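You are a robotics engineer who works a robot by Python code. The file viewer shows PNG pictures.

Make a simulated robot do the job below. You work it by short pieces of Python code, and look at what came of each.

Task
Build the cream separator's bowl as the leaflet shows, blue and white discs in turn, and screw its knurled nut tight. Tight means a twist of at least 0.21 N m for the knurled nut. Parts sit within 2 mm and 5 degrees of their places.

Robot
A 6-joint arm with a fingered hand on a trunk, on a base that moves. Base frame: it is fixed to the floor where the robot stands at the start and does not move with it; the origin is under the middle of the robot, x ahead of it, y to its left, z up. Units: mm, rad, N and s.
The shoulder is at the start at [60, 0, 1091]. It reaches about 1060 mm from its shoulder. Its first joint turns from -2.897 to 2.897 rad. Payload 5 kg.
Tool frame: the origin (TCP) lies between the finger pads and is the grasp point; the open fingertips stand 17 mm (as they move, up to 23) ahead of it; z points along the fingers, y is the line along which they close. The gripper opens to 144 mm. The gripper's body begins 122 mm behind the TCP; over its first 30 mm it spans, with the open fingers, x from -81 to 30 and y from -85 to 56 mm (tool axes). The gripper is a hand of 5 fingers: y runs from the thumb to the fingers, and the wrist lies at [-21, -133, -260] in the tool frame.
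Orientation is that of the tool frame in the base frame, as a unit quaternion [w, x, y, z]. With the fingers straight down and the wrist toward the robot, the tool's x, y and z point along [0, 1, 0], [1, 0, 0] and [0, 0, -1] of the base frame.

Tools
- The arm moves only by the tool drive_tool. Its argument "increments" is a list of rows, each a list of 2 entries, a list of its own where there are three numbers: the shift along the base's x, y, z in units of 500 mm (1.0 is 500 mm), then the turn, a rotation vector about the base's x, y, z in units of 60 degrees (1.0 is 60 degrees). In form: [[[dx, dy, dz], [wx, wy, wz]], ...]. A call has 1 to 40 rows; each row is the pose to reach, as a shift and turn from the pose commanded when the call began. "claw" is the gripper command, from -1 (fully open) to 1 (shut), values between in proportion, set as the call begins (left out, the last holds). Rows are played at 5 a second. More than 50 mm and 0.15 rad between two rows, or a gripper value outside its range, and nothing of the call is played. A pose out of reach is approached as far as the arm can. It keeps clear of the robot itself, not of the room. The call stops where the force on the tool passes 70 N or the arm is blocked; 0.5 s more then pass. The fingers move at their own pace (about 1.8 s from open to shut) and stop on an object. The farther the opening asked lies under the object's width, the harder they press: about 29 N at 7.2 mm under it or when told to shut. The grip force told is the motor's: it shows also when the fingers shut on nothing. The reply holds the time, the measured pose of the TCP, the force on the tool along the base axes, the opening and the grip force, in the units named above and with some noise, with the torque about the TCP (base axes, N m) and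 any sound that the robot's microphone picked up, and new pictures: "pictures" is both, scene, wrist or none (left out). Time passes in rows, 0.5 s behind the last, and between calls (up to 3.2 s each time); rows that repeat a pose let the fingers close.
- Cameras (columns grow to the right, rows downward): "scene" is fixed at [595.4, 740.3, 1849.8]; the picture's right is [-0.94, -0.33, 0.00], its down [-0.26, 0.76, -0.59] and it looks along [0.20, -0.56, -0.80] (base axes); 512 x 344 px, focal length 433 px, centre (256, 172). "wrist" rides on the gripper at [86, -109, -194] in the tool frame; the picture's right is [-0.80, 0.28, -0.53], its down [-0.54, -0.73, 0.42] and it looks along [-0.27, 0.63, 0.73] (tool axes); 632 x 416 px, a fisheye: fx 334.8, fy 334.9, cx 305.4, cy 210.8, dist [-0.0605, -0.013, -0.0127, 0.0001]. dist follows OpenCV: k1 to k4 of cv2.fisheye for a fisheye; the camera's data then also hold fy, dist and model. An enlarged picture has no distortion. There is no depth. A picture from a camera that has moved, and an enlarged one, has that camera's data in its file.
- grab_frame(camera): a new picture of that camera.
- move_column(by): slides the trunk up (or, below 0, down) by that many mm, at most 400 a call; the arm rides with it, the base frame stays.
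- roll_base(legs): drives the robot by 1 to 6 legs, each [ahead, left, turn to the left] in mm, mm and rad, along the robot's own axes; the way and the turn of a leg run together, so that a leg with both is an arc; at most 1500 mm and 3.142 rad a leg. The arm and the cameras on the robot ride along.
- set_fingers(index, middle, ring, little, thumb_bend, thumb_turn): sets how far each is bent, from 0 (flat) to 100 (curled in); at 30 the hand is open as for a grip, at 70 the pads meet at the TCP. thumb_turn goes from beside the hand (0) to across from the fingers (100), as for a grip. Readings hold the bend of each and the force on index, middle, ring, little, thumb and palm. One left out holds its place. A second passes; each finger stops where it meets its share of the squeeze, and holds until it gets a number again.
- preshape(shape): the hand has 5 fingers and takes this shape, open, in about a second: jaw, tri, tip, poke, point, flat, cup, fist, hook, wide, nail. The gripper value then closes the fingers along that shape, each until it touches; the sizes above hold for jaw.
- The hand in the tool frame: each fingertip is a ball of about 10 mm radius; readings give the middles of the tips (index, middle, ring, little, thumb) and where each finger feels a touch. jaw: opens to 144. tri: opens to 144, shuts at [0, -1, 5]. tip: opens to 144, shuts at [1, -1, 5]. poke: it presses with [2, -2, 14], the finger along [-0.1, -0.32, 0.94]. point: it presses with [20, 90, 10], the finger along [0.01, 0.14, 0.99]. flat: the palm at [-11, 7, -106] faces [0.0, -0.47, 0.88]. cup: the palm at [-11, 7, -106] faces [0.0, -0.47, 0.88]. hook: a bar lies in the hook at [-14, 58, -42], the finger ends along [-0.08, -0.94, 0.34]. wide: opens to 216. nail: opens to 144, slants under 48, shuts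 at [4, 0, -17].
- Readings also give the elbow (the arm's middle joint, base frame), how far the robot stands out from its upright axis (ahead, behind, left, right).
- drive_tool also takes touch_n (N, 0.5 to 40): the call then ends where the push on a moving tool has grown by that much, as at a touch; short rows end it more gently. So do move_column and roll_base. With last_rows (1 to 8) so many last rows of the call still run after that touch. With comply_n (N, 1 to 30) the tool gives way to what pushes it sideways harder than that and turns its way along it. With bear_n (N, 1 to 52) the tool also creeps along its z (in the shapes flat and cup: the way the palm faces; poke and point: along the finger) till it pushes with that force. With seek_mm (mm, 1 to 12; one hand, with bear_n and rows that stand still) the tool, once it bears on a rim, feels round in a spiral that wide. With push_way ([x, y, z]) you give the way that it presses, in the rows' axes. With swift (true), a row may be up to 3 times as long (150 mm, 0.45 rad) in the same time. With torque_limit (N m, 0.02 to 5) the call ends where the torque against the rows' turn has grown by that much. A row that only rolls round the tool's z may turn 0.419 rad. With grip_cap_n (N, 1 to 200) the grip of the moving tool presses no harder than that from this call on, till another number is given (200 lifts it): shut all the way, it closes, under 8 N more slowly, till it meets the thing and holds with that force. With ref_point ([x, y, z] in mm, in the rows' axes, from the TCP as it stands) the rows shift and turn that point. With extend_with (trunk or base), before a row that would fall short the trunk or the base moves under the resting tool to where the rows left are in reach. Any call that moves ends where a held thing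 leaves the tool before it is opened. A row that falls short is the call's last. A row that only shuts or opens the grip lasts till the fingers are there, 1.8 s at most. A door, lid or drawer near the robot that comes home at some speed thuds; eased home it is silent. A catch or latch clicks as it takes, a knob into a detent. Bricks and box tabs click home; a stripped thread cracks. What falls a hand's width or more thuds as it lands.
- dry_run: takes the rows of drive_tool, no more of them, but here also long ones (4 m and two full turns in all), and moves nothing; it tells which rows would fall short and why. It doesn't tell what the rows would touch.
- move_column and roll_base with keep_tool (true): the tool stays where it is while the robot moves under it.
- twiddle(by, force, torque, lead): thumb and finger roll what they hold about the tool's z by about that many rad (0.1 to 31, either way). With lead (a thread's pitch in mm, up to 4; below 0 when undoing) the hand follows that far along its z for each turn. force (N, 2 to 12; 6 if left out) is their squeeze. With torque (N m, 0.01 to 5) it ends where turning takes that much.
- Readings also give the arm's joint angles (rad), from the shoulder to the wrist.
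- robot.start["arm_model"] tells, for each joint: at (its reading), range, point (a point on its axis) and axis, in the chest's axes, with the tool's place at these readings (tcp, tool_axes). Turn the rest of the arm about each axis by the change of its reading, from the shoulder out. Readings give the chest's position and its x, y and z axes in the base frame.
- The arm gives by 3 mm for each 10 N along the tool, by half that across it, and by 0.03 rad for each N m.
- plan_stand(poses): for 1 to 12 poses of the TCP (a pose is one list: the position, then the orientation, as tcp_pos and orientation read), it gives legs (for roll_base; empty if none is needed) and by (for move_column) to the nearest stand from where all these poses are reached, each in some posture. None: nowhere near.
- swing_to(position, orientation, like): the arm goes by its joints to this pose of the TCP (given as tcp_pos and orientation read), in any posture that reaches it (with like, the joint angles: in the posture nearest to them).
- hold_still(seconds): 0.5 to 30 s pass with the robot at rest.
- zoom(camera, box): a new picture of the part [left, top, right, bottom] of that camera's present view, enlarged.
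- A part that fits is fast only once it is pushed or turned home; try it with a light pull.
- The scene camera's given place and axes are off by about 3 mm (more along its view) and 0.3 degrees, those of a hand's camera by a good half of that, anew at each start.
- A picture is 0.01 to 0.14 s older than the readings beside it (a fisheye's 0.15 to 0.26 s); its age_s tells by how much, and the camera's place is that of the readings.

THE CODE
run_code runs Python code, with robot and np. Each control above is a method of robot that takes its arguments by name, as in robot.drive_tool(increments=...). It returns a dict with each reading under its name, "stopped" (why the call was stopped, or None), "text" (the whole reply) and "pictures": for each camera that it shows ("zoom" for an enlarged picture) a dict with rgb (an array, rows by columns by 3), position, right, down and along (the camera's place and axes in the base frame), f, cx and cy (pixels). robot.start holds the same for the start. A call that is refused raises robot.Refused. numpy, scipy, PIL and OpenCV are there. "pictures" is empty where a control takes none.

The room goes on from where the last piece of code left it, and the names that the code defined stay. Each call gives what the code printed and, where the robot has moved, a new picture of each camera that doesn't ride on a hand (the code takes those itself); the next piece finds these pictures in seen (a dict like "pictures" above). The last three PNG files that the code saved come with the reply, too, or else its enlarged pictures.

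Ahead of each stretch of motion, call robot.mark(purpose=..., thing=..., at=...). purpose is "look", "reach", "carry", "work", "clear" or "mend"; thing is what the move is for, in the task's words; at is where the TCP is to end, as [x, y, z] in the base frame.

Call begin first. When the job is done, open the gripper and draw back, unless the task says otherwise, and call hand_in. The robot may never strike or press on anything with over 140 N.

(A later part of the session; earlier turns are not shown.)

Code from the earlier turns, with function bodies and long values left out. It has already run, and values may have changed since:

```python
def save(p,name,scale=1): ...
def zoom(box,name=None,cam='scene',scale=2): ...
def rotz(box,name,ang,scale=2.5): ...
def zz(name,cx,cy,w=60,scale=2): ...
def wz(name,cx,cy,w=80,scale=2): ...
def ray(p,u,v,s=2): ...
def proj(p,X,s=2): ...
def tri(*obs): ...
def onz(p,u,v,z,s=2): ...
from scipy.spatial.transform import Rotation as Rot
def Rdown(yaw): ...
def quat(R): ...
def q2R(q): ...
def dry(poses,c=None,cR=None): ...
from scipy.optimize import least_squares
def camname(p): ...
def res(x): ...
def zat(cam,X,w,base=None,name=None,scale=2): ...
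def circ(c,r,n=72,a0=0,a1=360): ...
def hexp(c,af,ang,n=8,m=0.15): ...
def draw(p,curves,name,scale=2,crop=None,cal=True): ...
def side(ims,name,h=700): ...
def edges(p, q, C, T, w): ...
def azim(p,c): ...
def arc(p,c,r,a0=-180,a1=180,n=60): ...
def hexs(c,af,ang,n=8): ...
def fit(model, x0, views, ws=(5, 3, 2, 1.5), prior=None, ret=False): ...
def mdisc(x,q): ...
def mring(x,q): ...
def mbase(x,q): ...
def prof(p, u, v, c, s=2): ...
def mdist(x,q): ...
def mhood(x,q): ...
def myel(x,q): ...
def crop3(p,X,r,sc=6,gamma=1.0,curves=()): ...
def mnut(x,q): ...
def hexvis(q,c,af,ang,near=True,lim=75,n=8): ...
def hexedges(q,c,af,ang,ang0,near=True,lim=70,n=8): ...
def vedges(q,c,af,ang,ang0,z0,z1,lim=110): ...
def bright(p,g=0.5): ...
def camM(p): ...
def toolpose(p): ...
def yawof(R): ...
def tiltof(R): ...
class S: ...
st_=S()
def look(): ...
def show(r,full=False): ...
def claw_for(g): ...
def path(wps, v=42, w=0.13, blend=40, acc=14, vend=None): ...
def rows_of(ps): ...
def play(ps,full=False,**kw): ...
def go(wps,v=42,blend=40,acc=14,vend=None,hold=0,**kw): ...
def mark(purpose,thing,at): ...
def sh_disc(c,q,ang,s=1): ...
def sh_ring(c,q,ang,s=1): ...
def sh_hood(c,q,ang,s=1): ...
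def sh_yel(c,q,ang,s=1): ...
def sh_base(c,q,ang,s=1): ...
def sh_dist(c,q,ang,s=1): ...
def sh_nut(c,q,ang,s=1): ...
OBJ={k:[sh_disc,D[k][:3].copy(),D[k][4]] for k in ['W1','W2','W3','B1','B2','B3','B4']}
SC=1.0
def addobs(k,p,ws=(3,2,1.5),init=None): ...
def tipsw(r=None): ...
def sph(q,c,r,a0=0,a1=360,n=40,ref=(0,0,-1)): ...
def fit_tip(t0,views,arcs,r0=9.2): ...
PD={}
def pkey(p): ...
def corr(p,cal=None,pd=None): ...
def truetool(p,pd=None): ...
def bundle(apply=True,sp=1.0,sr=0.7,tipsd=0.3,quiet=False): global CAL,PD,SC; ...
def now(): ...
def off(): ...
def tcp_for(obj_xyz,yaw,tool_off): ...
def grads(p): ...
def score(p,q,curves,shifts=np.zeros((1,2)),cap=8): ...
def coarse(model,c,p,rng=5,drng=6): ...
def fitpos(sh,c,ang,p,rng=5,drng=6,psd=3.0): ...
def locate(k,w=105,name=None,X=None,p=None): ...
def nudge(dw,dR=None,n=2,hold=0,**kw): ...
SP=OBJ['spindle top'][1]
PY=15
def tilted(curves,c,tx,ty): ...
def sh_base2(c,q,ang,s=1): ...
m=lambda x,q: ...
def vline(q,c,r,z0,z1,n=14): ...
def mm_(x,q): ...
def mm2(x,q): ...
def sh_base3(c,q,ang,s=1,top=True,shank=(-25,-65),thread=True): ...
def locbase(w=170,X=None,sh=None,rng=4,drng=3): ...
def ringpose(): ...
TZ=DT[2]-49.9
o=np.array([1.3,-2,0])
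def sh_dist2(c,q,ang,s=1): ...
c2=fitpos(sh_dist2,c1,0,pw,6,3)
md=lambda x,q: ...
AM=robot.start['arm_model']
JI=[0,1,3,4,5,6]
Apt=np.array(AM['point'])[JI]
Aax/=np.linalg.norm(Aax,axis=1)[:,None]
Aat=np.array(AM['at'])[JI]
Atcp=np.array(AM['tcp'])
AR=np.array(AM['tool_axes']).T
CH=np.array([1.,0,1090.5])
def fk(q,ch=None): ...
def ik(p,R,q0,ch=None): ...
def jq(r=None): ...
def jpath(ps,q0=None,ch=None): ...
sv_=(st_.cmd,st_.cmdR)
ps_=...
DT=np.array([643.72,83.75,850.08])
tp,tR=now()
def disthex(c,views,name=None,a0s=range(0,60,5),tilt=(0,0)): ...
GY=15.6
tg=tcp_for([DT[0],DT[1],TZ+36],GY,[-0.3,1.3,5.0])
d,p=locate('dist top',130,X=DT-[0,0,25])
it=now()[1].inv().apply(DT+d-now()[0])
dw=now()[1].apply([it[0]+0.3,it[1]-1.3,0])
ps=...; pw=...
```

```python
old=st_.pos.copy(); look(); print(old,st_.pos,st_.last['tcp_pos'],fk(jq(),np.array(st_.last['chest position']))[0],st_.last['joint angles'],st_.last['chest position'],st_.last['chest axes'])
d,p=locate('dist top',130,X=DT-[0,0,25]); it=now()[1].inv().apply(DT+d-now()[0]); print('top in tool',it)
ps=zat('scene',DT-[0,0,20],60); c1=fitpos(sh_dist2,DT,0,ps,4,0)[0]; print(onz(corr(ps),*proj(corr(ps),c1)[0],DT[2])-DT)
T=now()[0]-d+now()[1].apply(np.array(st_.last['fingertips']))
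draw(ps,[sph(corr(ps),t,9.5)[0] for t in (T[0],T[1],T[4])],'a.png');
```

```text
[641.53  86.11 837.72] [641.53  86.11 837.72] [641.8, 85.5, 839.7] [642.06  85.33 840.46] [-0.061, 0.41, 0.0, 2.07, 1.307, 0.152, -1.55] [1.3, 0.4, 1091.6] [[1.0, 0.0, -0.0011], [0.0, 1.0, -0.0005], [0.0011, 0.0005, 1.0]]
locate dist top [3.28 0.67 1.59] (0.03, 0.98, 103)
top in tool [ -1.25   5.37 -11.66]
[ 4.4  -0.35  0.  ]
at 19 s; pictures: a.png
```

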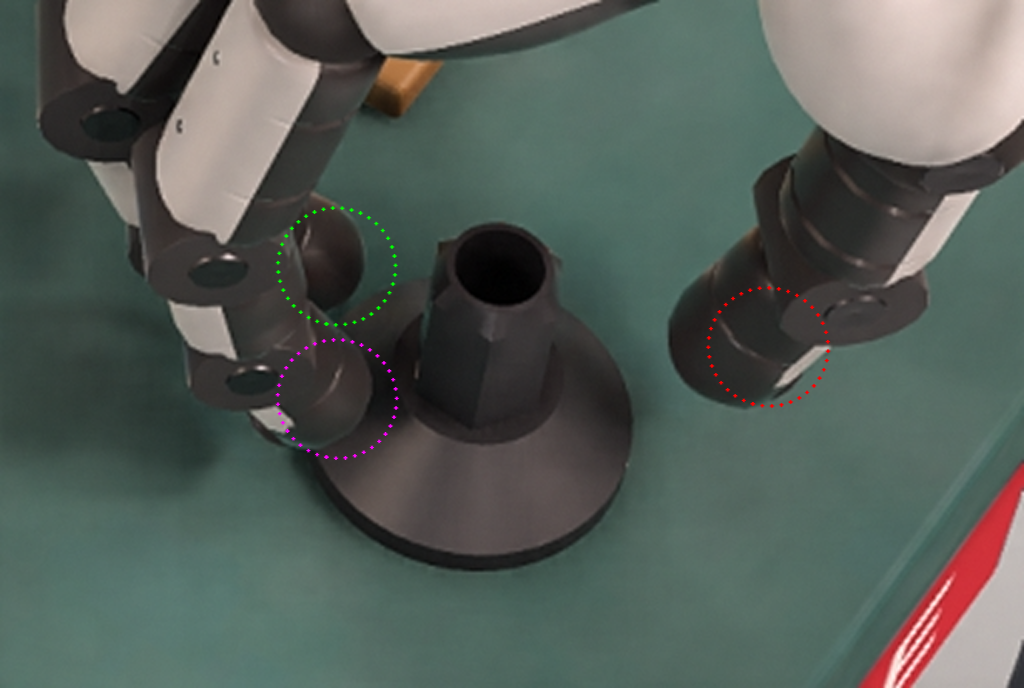

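```python
DT=onz(corr(ps),*proj(corr(ps),c1)[0],DT[2]); OBJ['dist top'][1]=DT
d,pw=locate('dist top',130,X=DT-[0,0,25]); PD[pkey(pw)][:3]-=d; tp,tR=now(); print(st_.delta,tp,off(),tR.inv().apply(DT-tp))
a=disthex(DT,[pw,ps],'a.png')
def scenepos(k,sh=None,w=60,dz=8):
    s,c,ang=OBJ[k]; v=zat('scene',c-[0,0,dz],w); x,s_=fitpos(sh or s,c,ang,v,4,0); return onz(corr(v),*proj(corr(v),x)[0],c[2])-c,s_
for k in ('B2','W2','yel top','hood top'): print(k,scenepos(k))
print(scenepos('spindle top',sh_base3,85,60))
print(Rot.from_rotvec([0,0,0]).as_quat(), robot.dry_run(increments=rows_of([(st_.cmd+[0,0,50],st_.cmdR),(st_.cmd+[0,0,100],st_.cmdR),(st_.cmd+[0,0,200],st_.cmdR)]))['text'])
```

```text
locate dist top [-1.14  1.01  1.64] (0.03, 0.98, 102)
[ 1.03 -2.91  0.68] [642.57  83.2  838.4 ] [-0.08 -1.79 -0.79] [ -1.25   5.34 -11.71]
hex [(87, 40.4, 50), (86, 39.7, 45), (78, 39.7, 40), (78, 39.6, 35)]
B2 (array([-0.04, -0.14,  0.  ]), (0.02, 1.0, 73))
W2 (array([-0.02, -0.17,  0.  ]), (0.02, 1.0, 73))
yel top (array([-0.02,  0.  ,  0.  ]), (0.01, 1.0, 78))
hood top (array([ 0.01, -0.04,  0.  ]), (0.01, 0.99, 77))
(array([ 0.09, -0.16,  0.  ]), (0.24, 0.96, 112))
[0. 0. 0. 1.] every row is in reach
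fingertips at the last pose, as now bent (base frame): [[672.0, 106.0, 1034.0], [679.0, 82.0, 1034.0], [643.0, 48.0, 1119.0], [645.0, 32.0, 1127.0], [609.0, 75.0, 1036.0]]
at 19 s; pictures: scene, a.png
```

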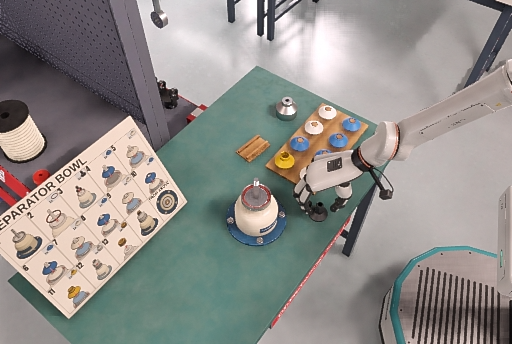

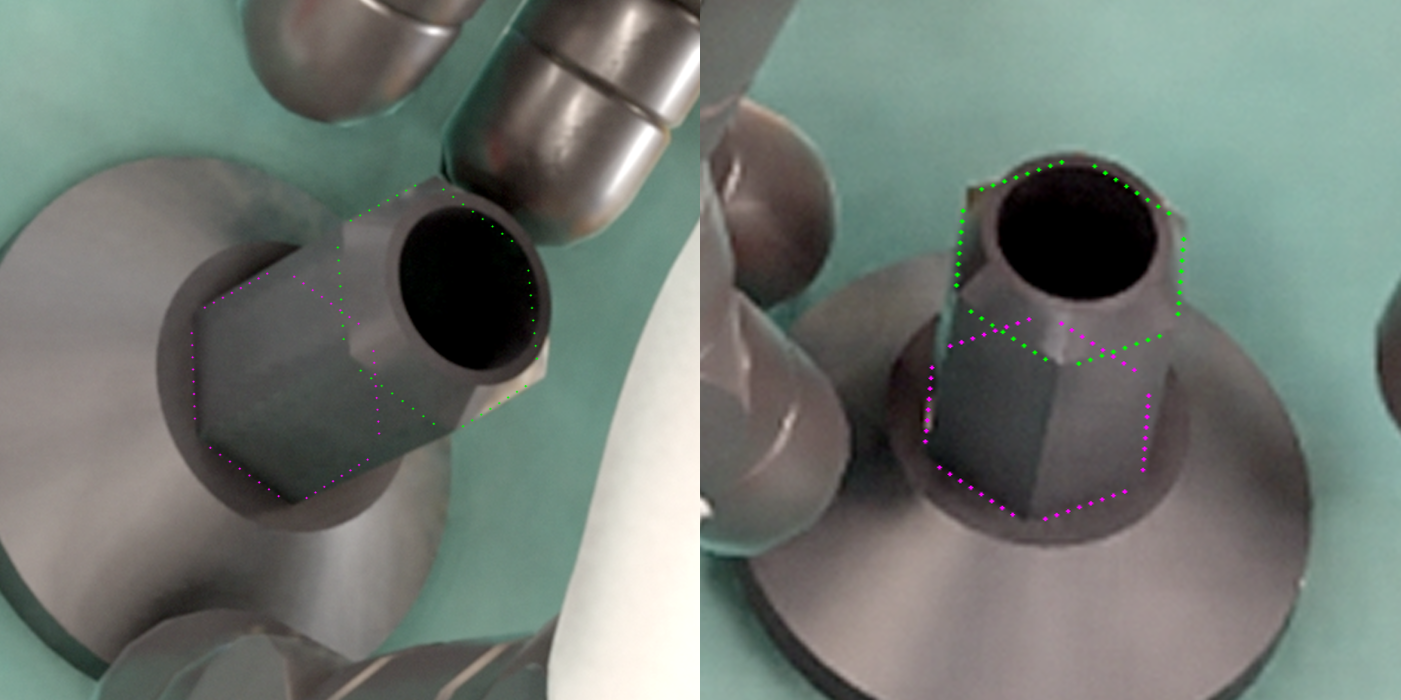

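```python
it=tR.inv().apply(DT-tp); dw=tR.apply([it[0]+0.3,it[1]-1.3,0])*0.9+[0,0,1.5]
mark('reach','black distributor',tp+dw)
r=nudge(dw,n=1,hold=3,claw=1,grip_cap_n=12)
now()
def distpose(c0,tilt0=(0,0),name='a.png',pw=None,ps=None,hexa=True):
    pw=pw or zat('wrist',c0-[0,0,25],130,st_.W); ps=ps or zat('scene',c0-[0,0,22],60)
    out=[]
    for v in (pw,ps):
        sh=lambda c,q,a,s:tilted(sh_dist2(c,q,0),c,*tilt0)
        c=fitpos(sh,c0,0,v,5,3 if v is pw else 0)[0]
        x,s_=fit(md,[*c,*tilt0],[v],ws=(4,3,2,1.5),prior=lambda x:(x[:3]-c)/1); out.append(x); print(camname(v),x,s_)
    tp,tR=now(); print('top in tool',tR.inv().apply(out[0][:3]-tp))
    side([draw(v,[C for C,T in md(x,corr(v))],None) for v,x in zip((pw,ps),out)],name,700)
    return out,pw,ps
out,pw,ps=distpose(DT)
```

```text
t 20.1 stopped: None | F [-0.2, 1.2, 0.0] T [-0.01, 0.0, -0.01] gap 14.3 grip 0.1 ff [0.1, 0.6, 0.0, 0.1, 0.9, 0.0]
   ['mean force: [-0.07, -0.19, 0.14]', 'touch: [-, [-7.3, 7.7, 6.3], -, -, [-1.6, -10.9, 5.4]]', "joints allow a turn about the tool's z of: [0.0, -1.92]"]
   tips [[12.2, 17.7, 5.9], [-13.7, 16.3, 6.4], [-34.9, -10.2, -78.7], [-51.9, -11.3, -86.7], [-0.2, -21.0, 4.8]]
   pose [643.71  85.83 840.75] yaw 15.71 tilt [0.06 0.27] cmd [646.38  85.14 840.67] yaw 15.60
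wrist [645.97  82.79 850.76  -0.18  -0.22] (0.01, 0.95, 109)
scene [645.5   82.63 849.28  -0.11  -0.09] (0.02, 0.97, 116)
top in tool [-0.44  1.11 -9.34]
at 20 s; pictures: scene, a.png
```

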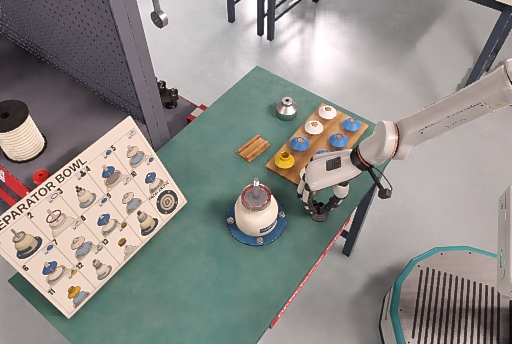

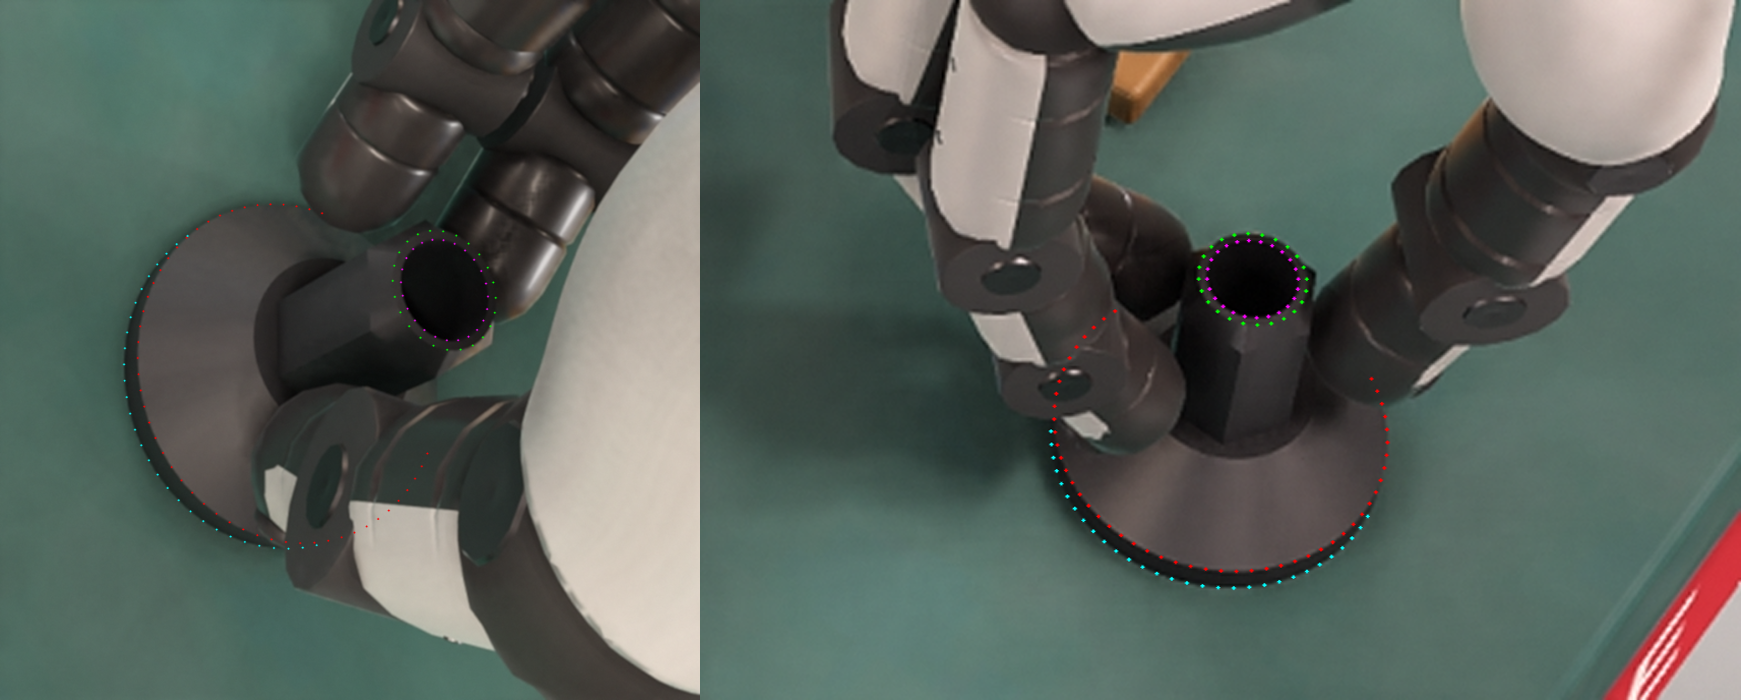

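```python
r=nudge([0,0,0],n=1,hold=1,claw=1,grip_cap_n=12,full=True)
now(); out,pw,ps=distpose(DT)
```

```text
time: 21.0
tcp_pos: [644.5, 85.1, 840.5]
orientation: [-0.001, 0.605, 0.797, -0.002]
contact_force: [0.0, -0.6, -0.8]
mean force: [-0.04, -0.15, 0.21]
torque: [0.0, 0.0, -0.01]
finger_gap: 8.6
grip_force: 8.7
shape: tri
bend: [68.0, 67.0, 98.0, 99.0, 66.0, 100.0]
finger forces: [3.5, 7.2, 0.0, 0.0, 10.1, 0.1]
fingertips: [[13.5, 13.3, 5.9], [-12.5, 14.1, 6.4], [-36.0, -10.0, -85.6], [-50.6, -10.6, -93.8], [1.2, -19.3, 5.0]]
touch: [[5.7, 8.3, 7.2], [-7.0, 9.4, 6.3], -, -, [-1.6, -9.7, 5.0]]
joint angles: [-0.061, 0.412, 0.0, 2.059, 1.248, 0.154, -1.492]
elbow: [238.1, 12.5, 1398.4]
joints allow a turn about the tool's z of: [0.0, -1.92]
trunk travel left (down, up): [-500.0, 90.0]
robot x, y, heading: [0.0, -3.2, -0.002]
stands out: [720.0, 319.0, 319.0, 319.0]
chest position: [1.3, 0.4, 1091.6]
chest axes: [[1.0, 0.0, -0.0011], [0.0, 1.0, -0.0005], [0.0011, 0.0005, 1.0]]
   pose [643.65  85.74 840.8 ] yaw 15.70 tilt [0.04 0.25] cmd [646.38  85.14 840.67] yaw 15.60
wrist [644.82  82.97 851.21   0.01   0.39] (0.01, 0.95, 114)
scene [646.07  85.68 853.77   0.04   0.46] (0.02, 0.97, 116)
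top in tool [ 0.11  0.14 -9.73]
at 21 s; pictures: scene, a.png
```

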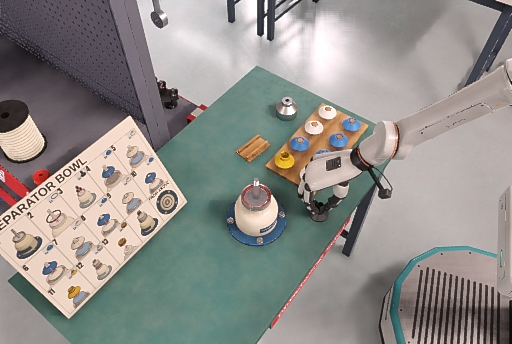

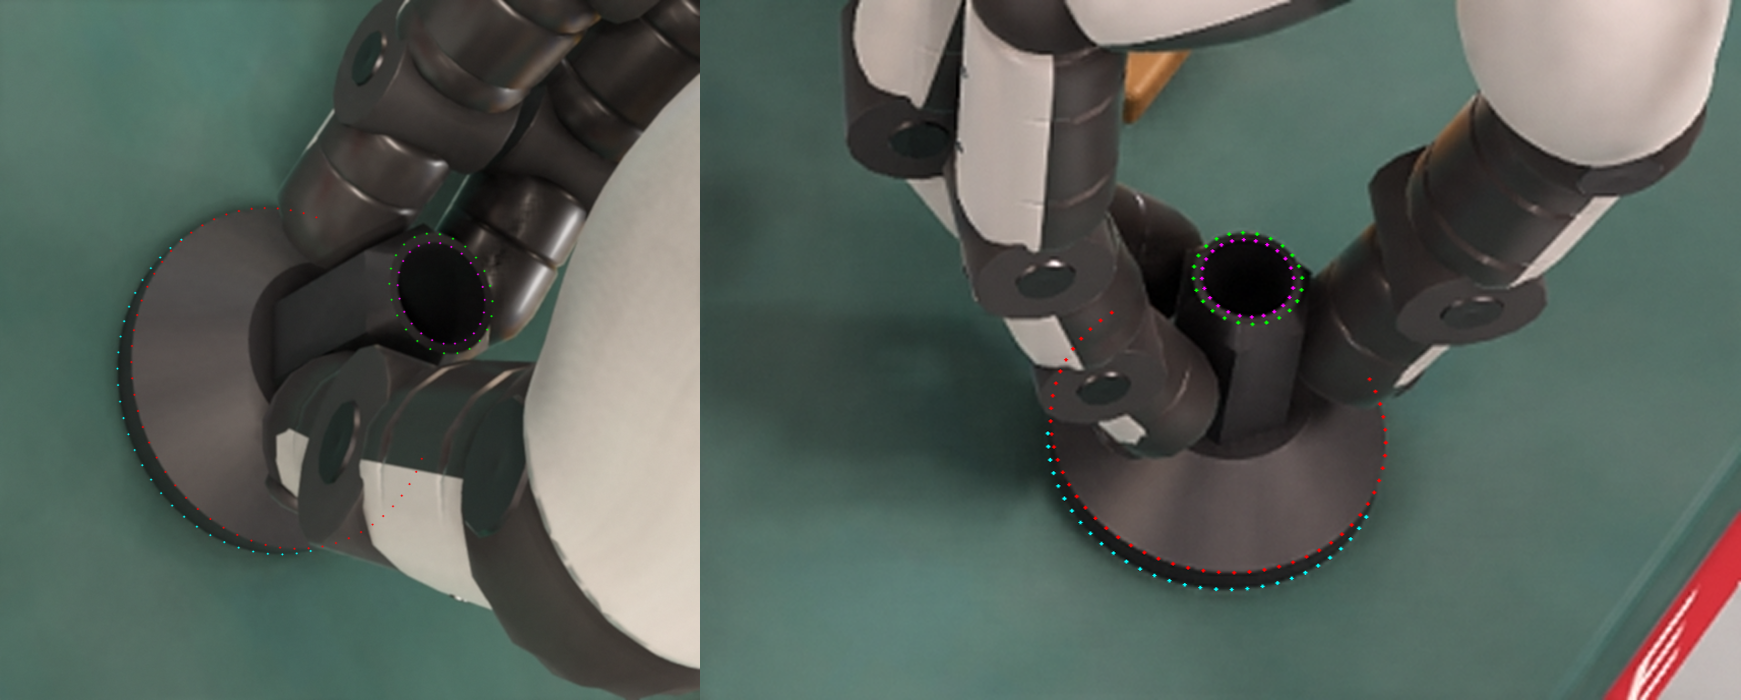

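```python
def path(wps,v=40,w=0.12,blend=40,acc=0.33,vend=None,qv=0.11,vstart=None):
    Pp=[st_.cmd]+[np.array(p,float) for p,R in wps]; Rr=[st_.cmdR]+[R for p,R in wps]
    L=[max(np.linalg.norm(Pp[i+1]-Pp[i]),(Rr[i+1]*Rr[i].inv()).magnitude()*v/w,1e-6) for i in range(len(wps))]
    Sx=np.r_[0,np.cumsum(L)]; X=np.array([np.r_[p,(R*Rr[0].inv()).as_rotvec()] for p,R in zip(Pp,Rr)])
    def at(s):
        for i in range(1,len(Sx)-1):
            b=min(blend,L[i-1]*0.5,L[i]*0.5)
            if abs(s-Sx[i])<b:
                t=(s-Sx[i]+b)/(2*b); A=X[i]+(X[i-1]-X[i])*b/L[i-1]; B=X[i]+(X[i+1]-X[i])*b/L[i]
                return (1-t)**2*A+2*t*(1-t)*X[i]+t*t*B
        return np.array([np.interp(s,Sx,X[:,k]) for k in range(6)])
    pose=lambda s:(at(s)[:3],Rot.from_rotvec(at(s)[3:])*Rr[0])
    sd=np.linspace(0,Sx[-1],max(3,int(Sx[-1]/8)+2)); ch=np.array(st_.last['chest position'])
    Q=jpath([pose(s) for s in sd],ch=ch)[1:]
    cost=np.maximum(np.diff(sd)/v,abs(np.diff(Q,axis=0)).max(1)/qv); Cs=np.r_[0,np.cumsum(cost)]; n=1
    while True:
        sp=np.array([min(1,(vstart or acc)*(i+0.7),(vend or acc)*(n-i-0.3)) for i in range(n)])
        if sp.sum()>=Cs[-1]: break
        n+=1
    ss=np.interp(np.cumsum(sp)/sp.sum()*Cs[-1],Cs,sd); st_.Q=Q
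    return [pose(s) for s in ss]
def go(wps,v=40,blend=40,acc=0.33,vend=None,vstart=None,hold=0,qv=0.11,**kw):
    ps=path(wps,v=v,blend=blend,acc=acc,vend=vend,qv=qv,vstart=vstart); ps+=[ps[-1]]*hold
    print(len(ps),'rows; q5 min %.2f'%abs(st_.Q[:,4]).min())
    return play(ps,**kw)
hold_off=np.array([0.1,0.15,-9.7])
oS=np.array([1.7,-3.9,-1.3])
tg=tcp_for([SP[0],SP[1],SP[2]+49.9+9],PY,hold_off); print(tg)
mark('carry','black distributor',tg-[0,0,85])
r=go([(st_.cmd+[0,0,130],Rdown(15.3)),((720,118,1075),Rdown(PY)),((tg[0]-oS[0],tg[1]-oS[1],1080),Rdown(PY)),(tg-oS,Rdown(PY))],blend=35,vend=0.16)
st_.delta=np.array([0.5,-3.3,-1.2])
pw=locbase(200,SP-[0,0,35])
tp,tR=now(); c0=tp+tR.apply(hold_off)
out,pw2,ps=distpose(c0,name='b.png')
draw(pw,[C for C,T in sh_base3(SP,corr(pw),0)],'a.png',1.5);
```

```text
[ 806.19  157.8  1040.48]
22 rows; q5 min 0.15
t 25.9 stopped: None | F [0.0, -0.1, 0.4] T [-0.02, 0.03, -0.02] gap 8.2 grip 8.2 ff [5.0, 8.5, 0.0, 0.0, 10.4, 0.1]
   ['touch: [[7.1, 7.7, 6.0], [-6.7, 9.3, 6.0], -, -, [-0.3, -10.5, 5.3]]', "joints allow a turn about the tool's z of: [1.396, -1.047]"]
   tips [[13.5, 13.3, 5.9], [-12.5, 14.1, 6.4], [-36.2, -6.4, -93.2], [-52.0, -8.5, -100.1], [1.2, -19.3, 5.0]]
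   pose [ 805.3   161.67 1042.66] yaw 15.12 tilt [0.11 0.11] cmd [ 804.49  161.7  1041.78] yaw 15.00
base in wrist [ 0.85 -0.61 -2.24] (0.23, 0.91, 104) delta [-0.35 -2.69  1.04]
wrist [ 804.87  160.37 1053.62    0.23    0.52] (0.27, 0.83, 88)
scene [ 805.    160.21 1054.06    2.02    0.86] (0.06, 0.93, 123)
top in tool [ 1.39  0.27 -9.91]
at 26 s; pictures: scene, b.png, a.png
```

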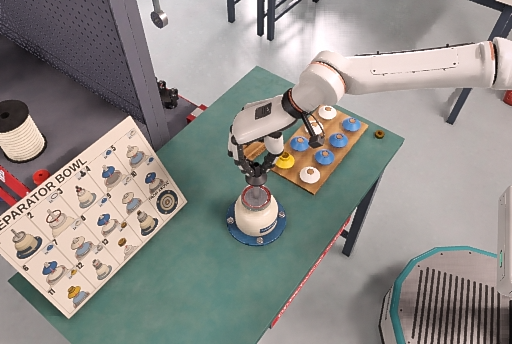

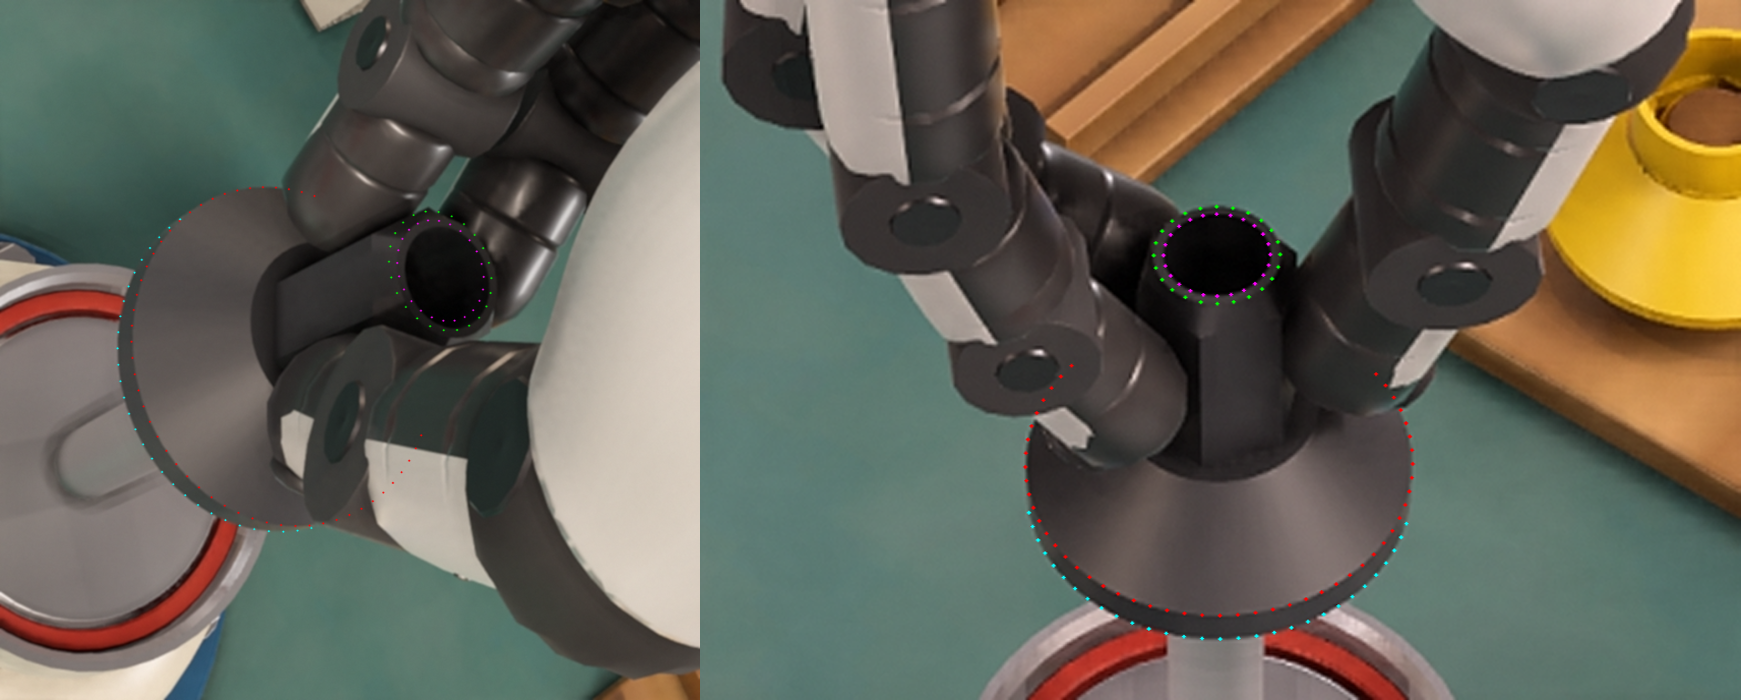

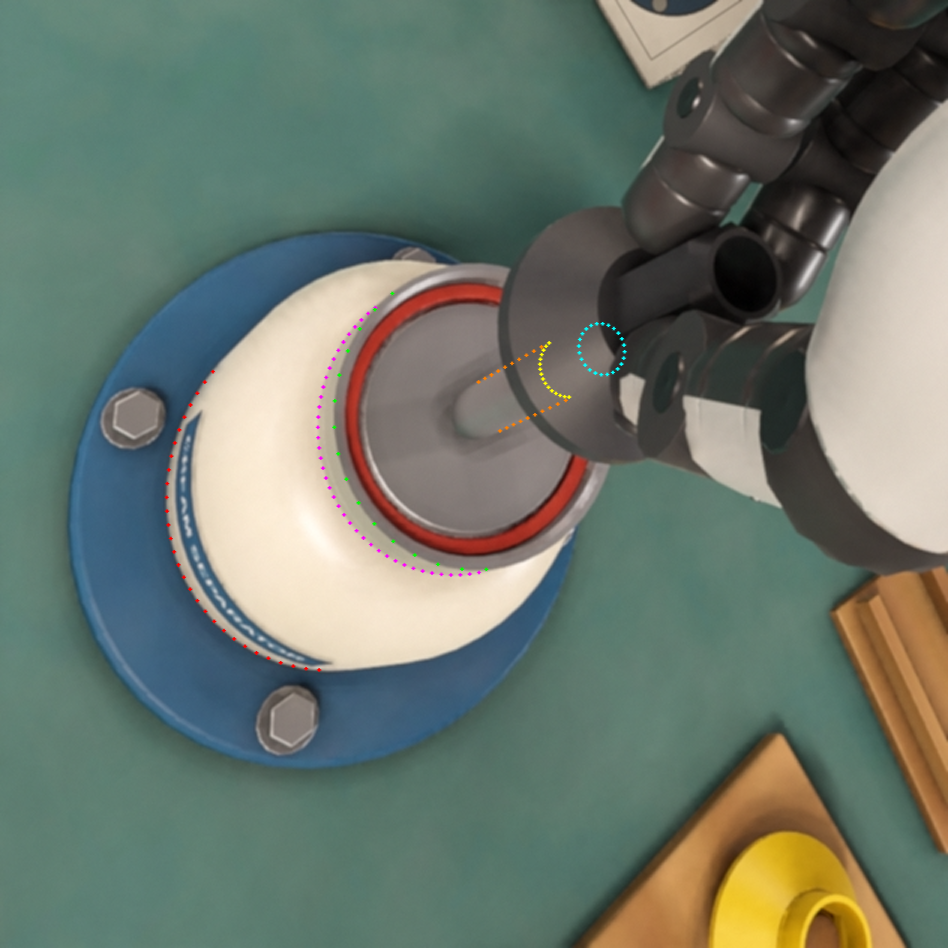

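```python
RING=np.array([806.36,157.9,915.2])
def sh_base4(c,q,ang,s=1,ring=True):
    o=[arc(q,c+[0,0,-84.45],39.13,-75,75,40),arc(q,c+[0,0,809.05-991.28],57.84,-55,55,30),arc(q,c+[0,0,-69.95],39.2,-100,100,24)]
    if ring: o+=[arc(q,c+RING-SP,35.3,85,135,12),arc(q,c+RING-SP,35.3,-135,-85,12),arc(q,c+RING-SP,31.5,-90,90,30)]
    return o
# joint fit: x = part pose (5) + hand camera shift (3)
def joint(mpart,x0,pw_base,pw_part,ps,shb,ws=(4,3,2,1.5),prior=None,init=None):
    n=len(x0); x=np.r_[x0,0,0,0]; qb,qp,qs=corr(pw_base),corr(pw_part),corr(ps)
    def curves(x):
        d=x[n:]
        return [(pw_base,qb,[(C-d,T) for C,T in shb(SP,qb,0)]),(pw_part,qp,[(C-d,T) for C,T in mpart(x[:n],qp)]),(ps,qs,mpart(x[:n],qs))]
    for w in ws:
        E=[[edges(p,q,C,T,w) for C,T in cs] for p,q,cs in curves(x)]
        def f(x):
            o=[(((proj(q,C,1)-e)*nn).sum(1))[ok] for (p,q,cs),Ev in zip(curves(x),E) for (C,T),(e,nn,ok) in zip(cs,Ev)]
            if prior: o.append(prior(x))
            return np.concatenate(o)
        s=least_squares(f,x,loss='cauchy',f_scale=0.4); x=s.x
    sd=np.sqrt(np.diag(np.linalg.inv(s.jac.T@s.jac)))*0.4
    PD[pkey(pw_base)][:3]+=x[n:]; now()
    print('joint',x[:n],'cam',x[n:],'sd',sd[:n],'med %.2f in %.2f'%(np.median(abs(s.fun)),np.mean(abs(s.fun)<0.7)))
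    return x[:n]
def sh_dist3(c,q,ang,s=1): return sh_dist2(c,q,ang)+[arc(q,c-[0,0,31.75],13.8,-60,60,16)]
md=lambda x,q:tilted(sh_dist3(x[:3],q,0,SC),x[:3],x[3],x[4])
x=joint(md,out[1],pw,pw2,ps,sh_base4,ws=(7,5,4,3,2,1.5))
def bottom(x,h=49.9): return x[:3]+Rot.from_rotvec(np.radians([x[3],x[4],0])).apply([0,0,-h])
print('bottom rel',bottom(x)-SP,'top in tool',now()[1].inv().apply(x[:3]-now()[0]),off())
side([draw(pw,[C for C,T in sh_base4(SP,corr(pw),0)],None),draw(pw2,[C for C,T in md(x,corr(pw2))],None),draw(ps,[C for C,T in md(x,corr(ps))],None)],'a.png',600)
```

```text
joint [ 805.54  158.67 1051.93    2.29    0.91] cam [ 0.16 -0.13 -0.9 ] sd [0.03 0.04 0.07 0.03 0.04] med 0.03 in 0.95
bottom rel [-1.56  2.72 10.8 ] top in tool [-0.26  0.35 -9.12] [ 0.63 -2.85  1.03]
at 26 s; pictures: none, as the robot has not moved
```

View /workdir/runs/start0/a.png

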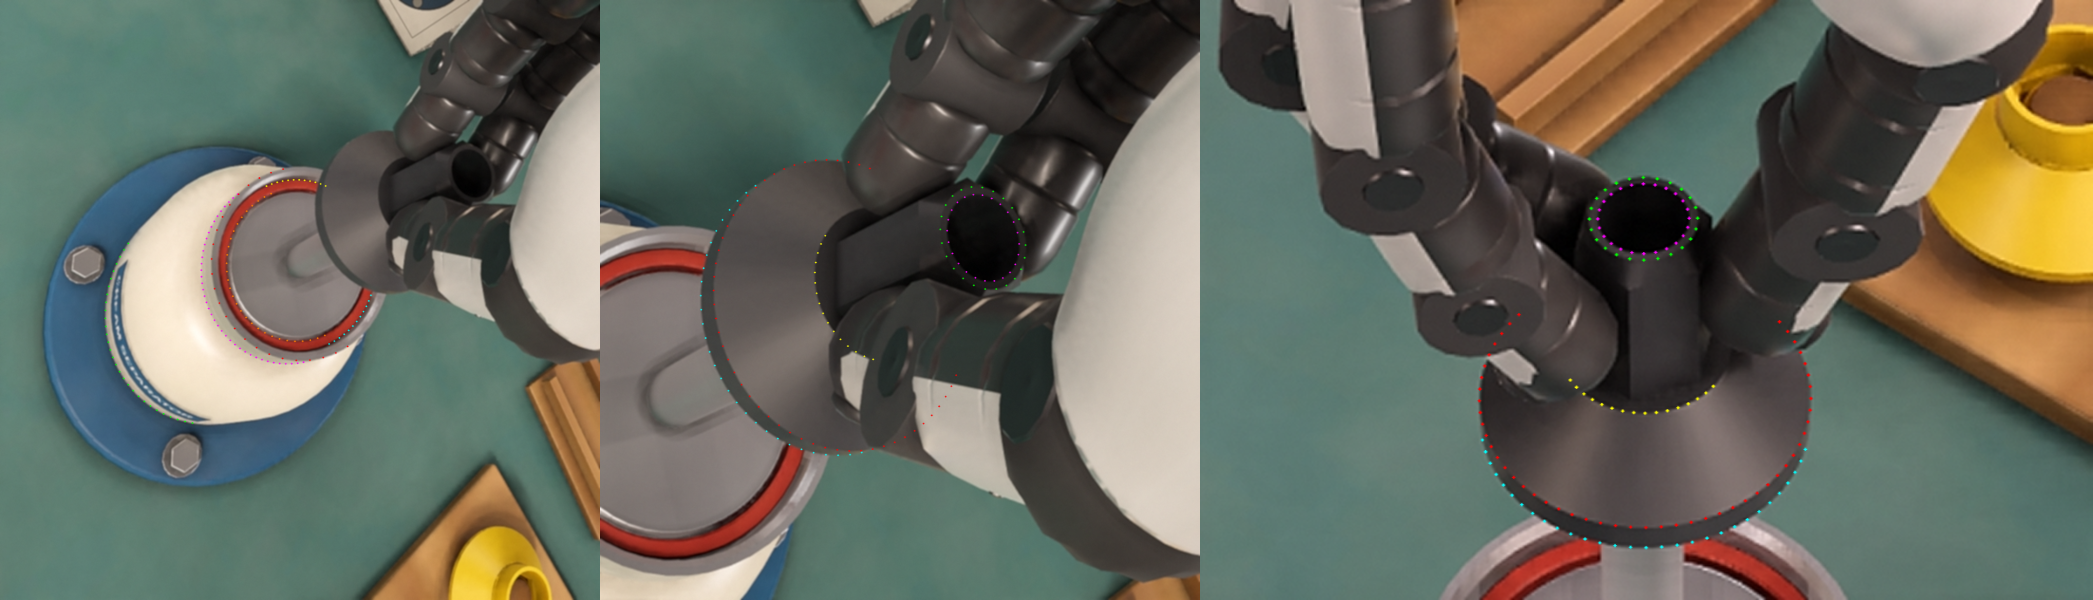

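```python
def align(ref,target,tilt=(0,0),dyaw=0,n=3,**kw):
    tp,tR=now(); dR=Rot.from_euler('z',dyaw,degrees=True)*Rot.from_rotvec(np.radians([-tilt[0],-tilt[1],0]))
    newtp=np.array(target)+dR.apply(tp-ref); print('shift',newtp-tp)
    return nudge(newtp-tp,dR,n=n,**kw)
def intool(x): tp,tR=now(); return tR.inv().apply(x[:3]-tp),tR.inv()*Rot.from_rotvec(np.radians([x[3],x[4],x[5] if len(x)>5 else 0]))
def predict(h):
    tp,tR=now(); R=tR*h[1]; z=R.apply([0,0,1]); t=np.degrees([-z[1],z[0]]); xa=R.apply([1,0,0])
    return np.r_[tp+tR.apply(h[0]),t,np.degrees(np.arctan2(xa[1],xa[0]))]
H=intool(x)
r=align(bottom(x),SP+[0,0,3.5],x[3:5])
def distjoint():
    pw=locbase(200,SP-[0,0,35],sh=sh_base4,rng=3,drng=1.5); x0=predict(H)[:5]
    pw2=zat('wrist',x0[:3]-[0,0,25],130,st_.W); ps=zat('scene',x0[:3]-[0,0,22],60)
    x=joint(md,x0,pw,pw2,ps,sh_base4,ws=(7,5,4,3,2,1.5))
    print('bottom rel',bottom(x)-SP,'top in tool',intool(x)[0],off())
    side([draw(pw,[C for C,T in sh_base4(SP,corr(pw),0)],None),draw(pw2,[C for C,T in md(x,corr(pw2))],None),draw(ps,[C for C,T in md(x,corr(ps))],None)],'a.png',550)
    return x
x=distjoint()
```

```text
shift [ 0.91 -1.1  -7.26]
t 26.9 stopped: None | F [-0.3, 0.0, -0.3] T [0.0, 0.02, 0.0] gap 8.2 grip 8.2 ff [4.9, 8.5, 0.0, 0.0, 10.4, 0.0]
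   ['touch: [[6.6, 8.2, 5.8], [-7.0, 9.0, 5.4], -, -, [-0.9, -9.9, 5.0]]', "joints allow a turn about the tool's z of: [1.396, -1.047]"]
   tips [[13.5, 13.3, 5.9], [-12.5, 14.1, 6.4], [-36.2, -6.4, -93.2], [-52.0, -8.5, -100.1], [1.2, -19.3, 5.0]]
   pose [ 805.59  163.11 1034.6 ] yaw 15.14 tilt [-2.28 -0.96] cmd [ 805.4   160.61 1034.51] yaw 15.01
base in wrist [ 0.19  0.42 -2.18] (0.25, 0.87, 146) delta [-0.37 -3.24  2.32]
joint [ 806.56  159.67 1043.79   -0.02   -0.03] cam [ 0.7  -0.23 -1.69] sd [0.03 0.05 0.07 0.04 0.04] med 0.23 in 0.87
bottom rel [0.28 1.72 2.62] top in tool [-0.5   0.67 -8.55] [ 0.52 -0.97  0.72]
at 27 s; pictures: scene, a.png
```

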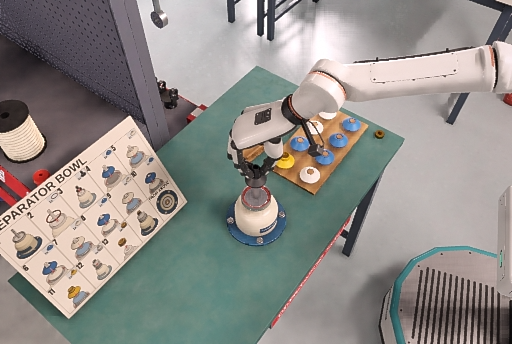

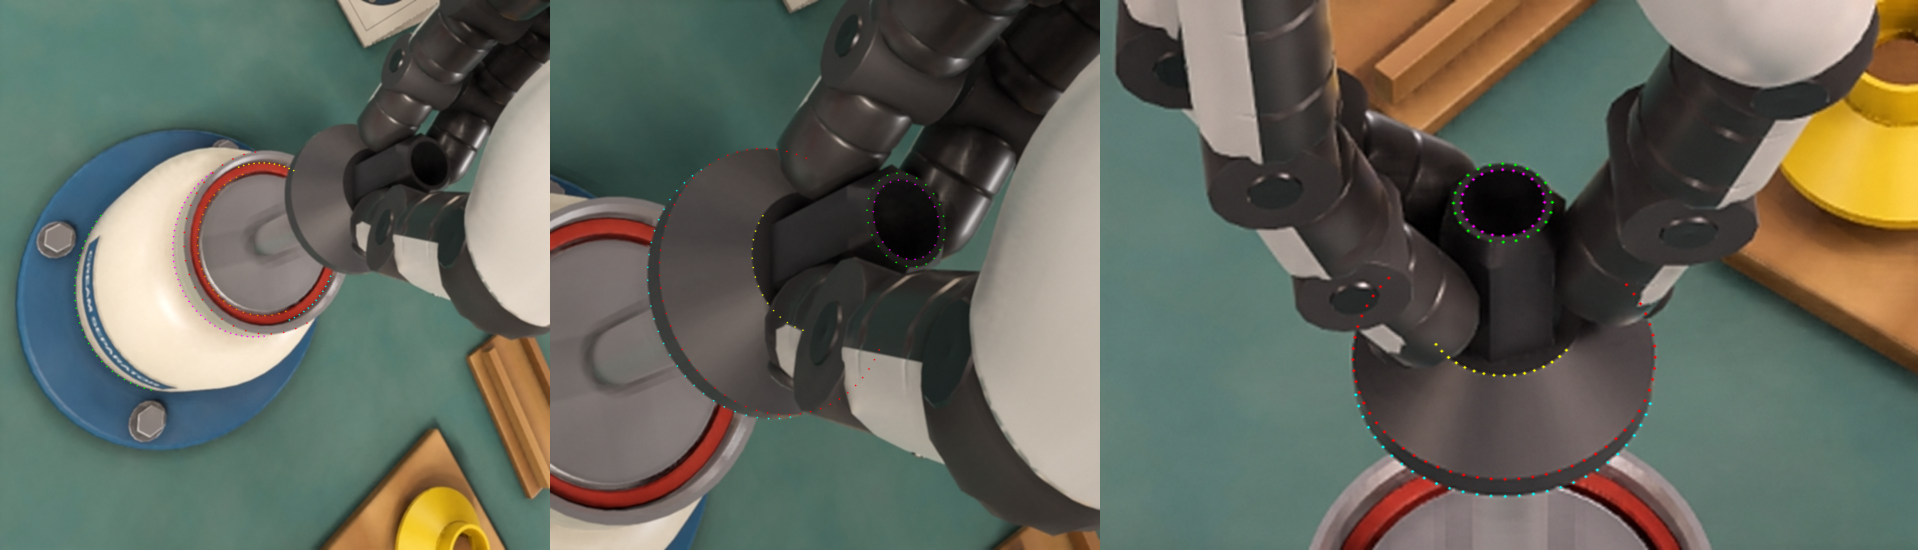

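```python
H=intool(x)
e=SP-bottom(x); c=st_.cmd+[e[0],e[1],0]
ps_=[(c,st_.cmdR),(c-[0,0,1.5],st_.cmdR)]+[(c-[0,0,z],st_.cmdR) for z in (4,7,11,15)]
r=play(ps_,touch_n=3)
x=distjoint()
```

```text
t 28.6 stopped: None | F [-0.4, 1.0, -0.3] T [0.02, -0.01, 0.01] gap 8.3 grip 8.4 ff [5.4, 8.4, 0.1, 0.0, 10.3, 0.0]
   ['touch: [[6.3, 7.7, 6.7], [-6.0, 9.5, 5.8], -, -, [0.2, -9.2, 4.8]]', "joints allow a turn about the tool's z of: [1.396, -1.047]"]
   tips [[13.5, 13.3, 5.9], [-12.5, 14.1, 6.4], [-36.2, -6.4, -93.2], [-52.0, -8.5, -100.1], [1.2, -19.3, 5.0]]
   pose [ 805.38  160.21 1021.08] yaw 15.08 tilt [-2.3  -0.95] cmd [ 805.12  158.89 1019.51] yaw 15.01
base in wrist [-0.56  0.34  1.25] (0.22, 0.89, 145) delta [ 0.88 -3.81 -0.61]
joint [ 806.33  156.36 1029.78    1.37   -0.07] cam [ 0.04 -0.03 -0.28] sd [0.03 0.04 0.07 0.03 0.04] med 0.02 in 0.93
bottom rel [  0.09  -0.39 -11.38] top in tool [-0.43  0.07 -9.57] [ 1.19 -2.52  0.68]
at 29 s; pictures: scene, a.png
```

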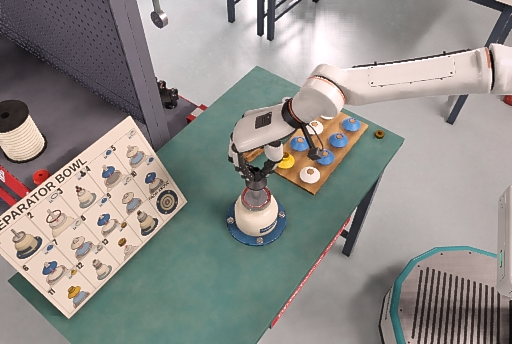

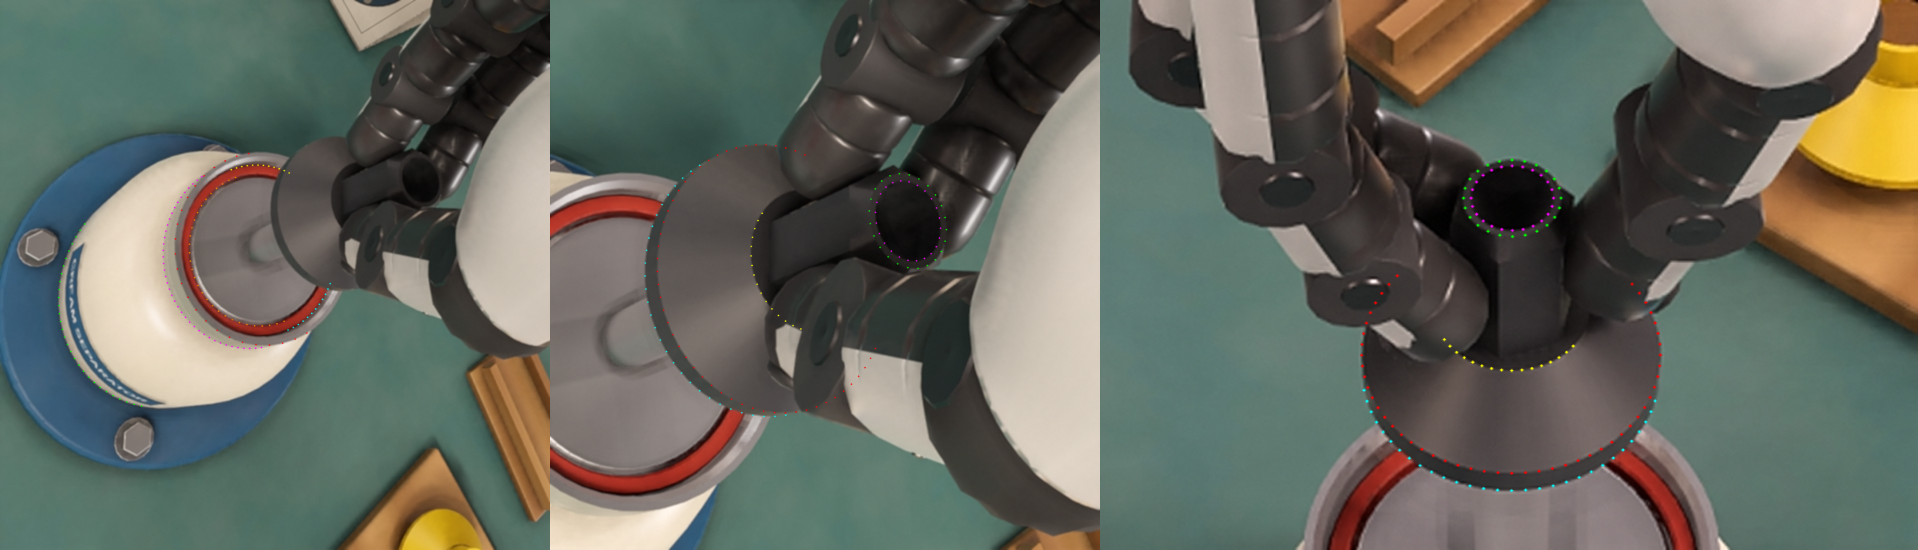

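```python
H=intool(x)
c=st_.cmd+[0,0.9,0]
ps_=[(c-[0,0,z],st_.cmdR) for z in list(np.arange(4,62,5.0))+[62,64.5,66.5,68.5]]
r=play(ps_,touch_n=5)
x=distjoint()
```

```text
t 32.5 stopped: stopped in row 16: the force on the tool changed by as much as was asked; the commanded pose now lies on the row's line, as far along as the tool got | F [-1.9, 2.3, 1.4] T [0.01, 0.01, 0.0] gap 7.6 grip 11.2 ff [7.4, 8.1, 0.0, 0.0, 12.8, 0.0]
   ['touch: [[7.5, 7.7, 5.6], [-7.3, 9.3, 6.3], -, -, [0.3, -10.2, 5.5]]', "joints allow a turn about the tool's z of: [0.0, -1.222]", "stopped in row 16: the force on the tool changed by as much as was asked; the commanded pose now lies on the row's line, as far along as the tool got"]
   tips [[12.3, 12.5, 6.7], [-13.9, 12.7, 6.1], [-36.2, -6.4, -93.2], [-52.0, -8.5, -100.1], [1.2, -19.3, 5.0]]
   pose [806.16 160.67 954.29] yaw 15.16 tilt [-2.25 -0.97] cmd [806.16 160.67 954.29] yaw 15.16
base in wrist [ 0.22 -0.2  -0.47] (0.24, 0.89, 116) delta [ 0.71 -3.64 -0.41]
joint [806.39 157.65 964.29  -0.16  -0.19] cam [-0.13  0.03  0.36] sd [0.04 0.04 0.07 0.04 0.05] med 0.23 in 0.91
bottom rel [  0.24  -0.43 -76.89] top in tool [  0.23  -0.12 -10.08] [ 0.58 -3.61 -0.05]
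at 32 s; pictures: scene, a.png
```

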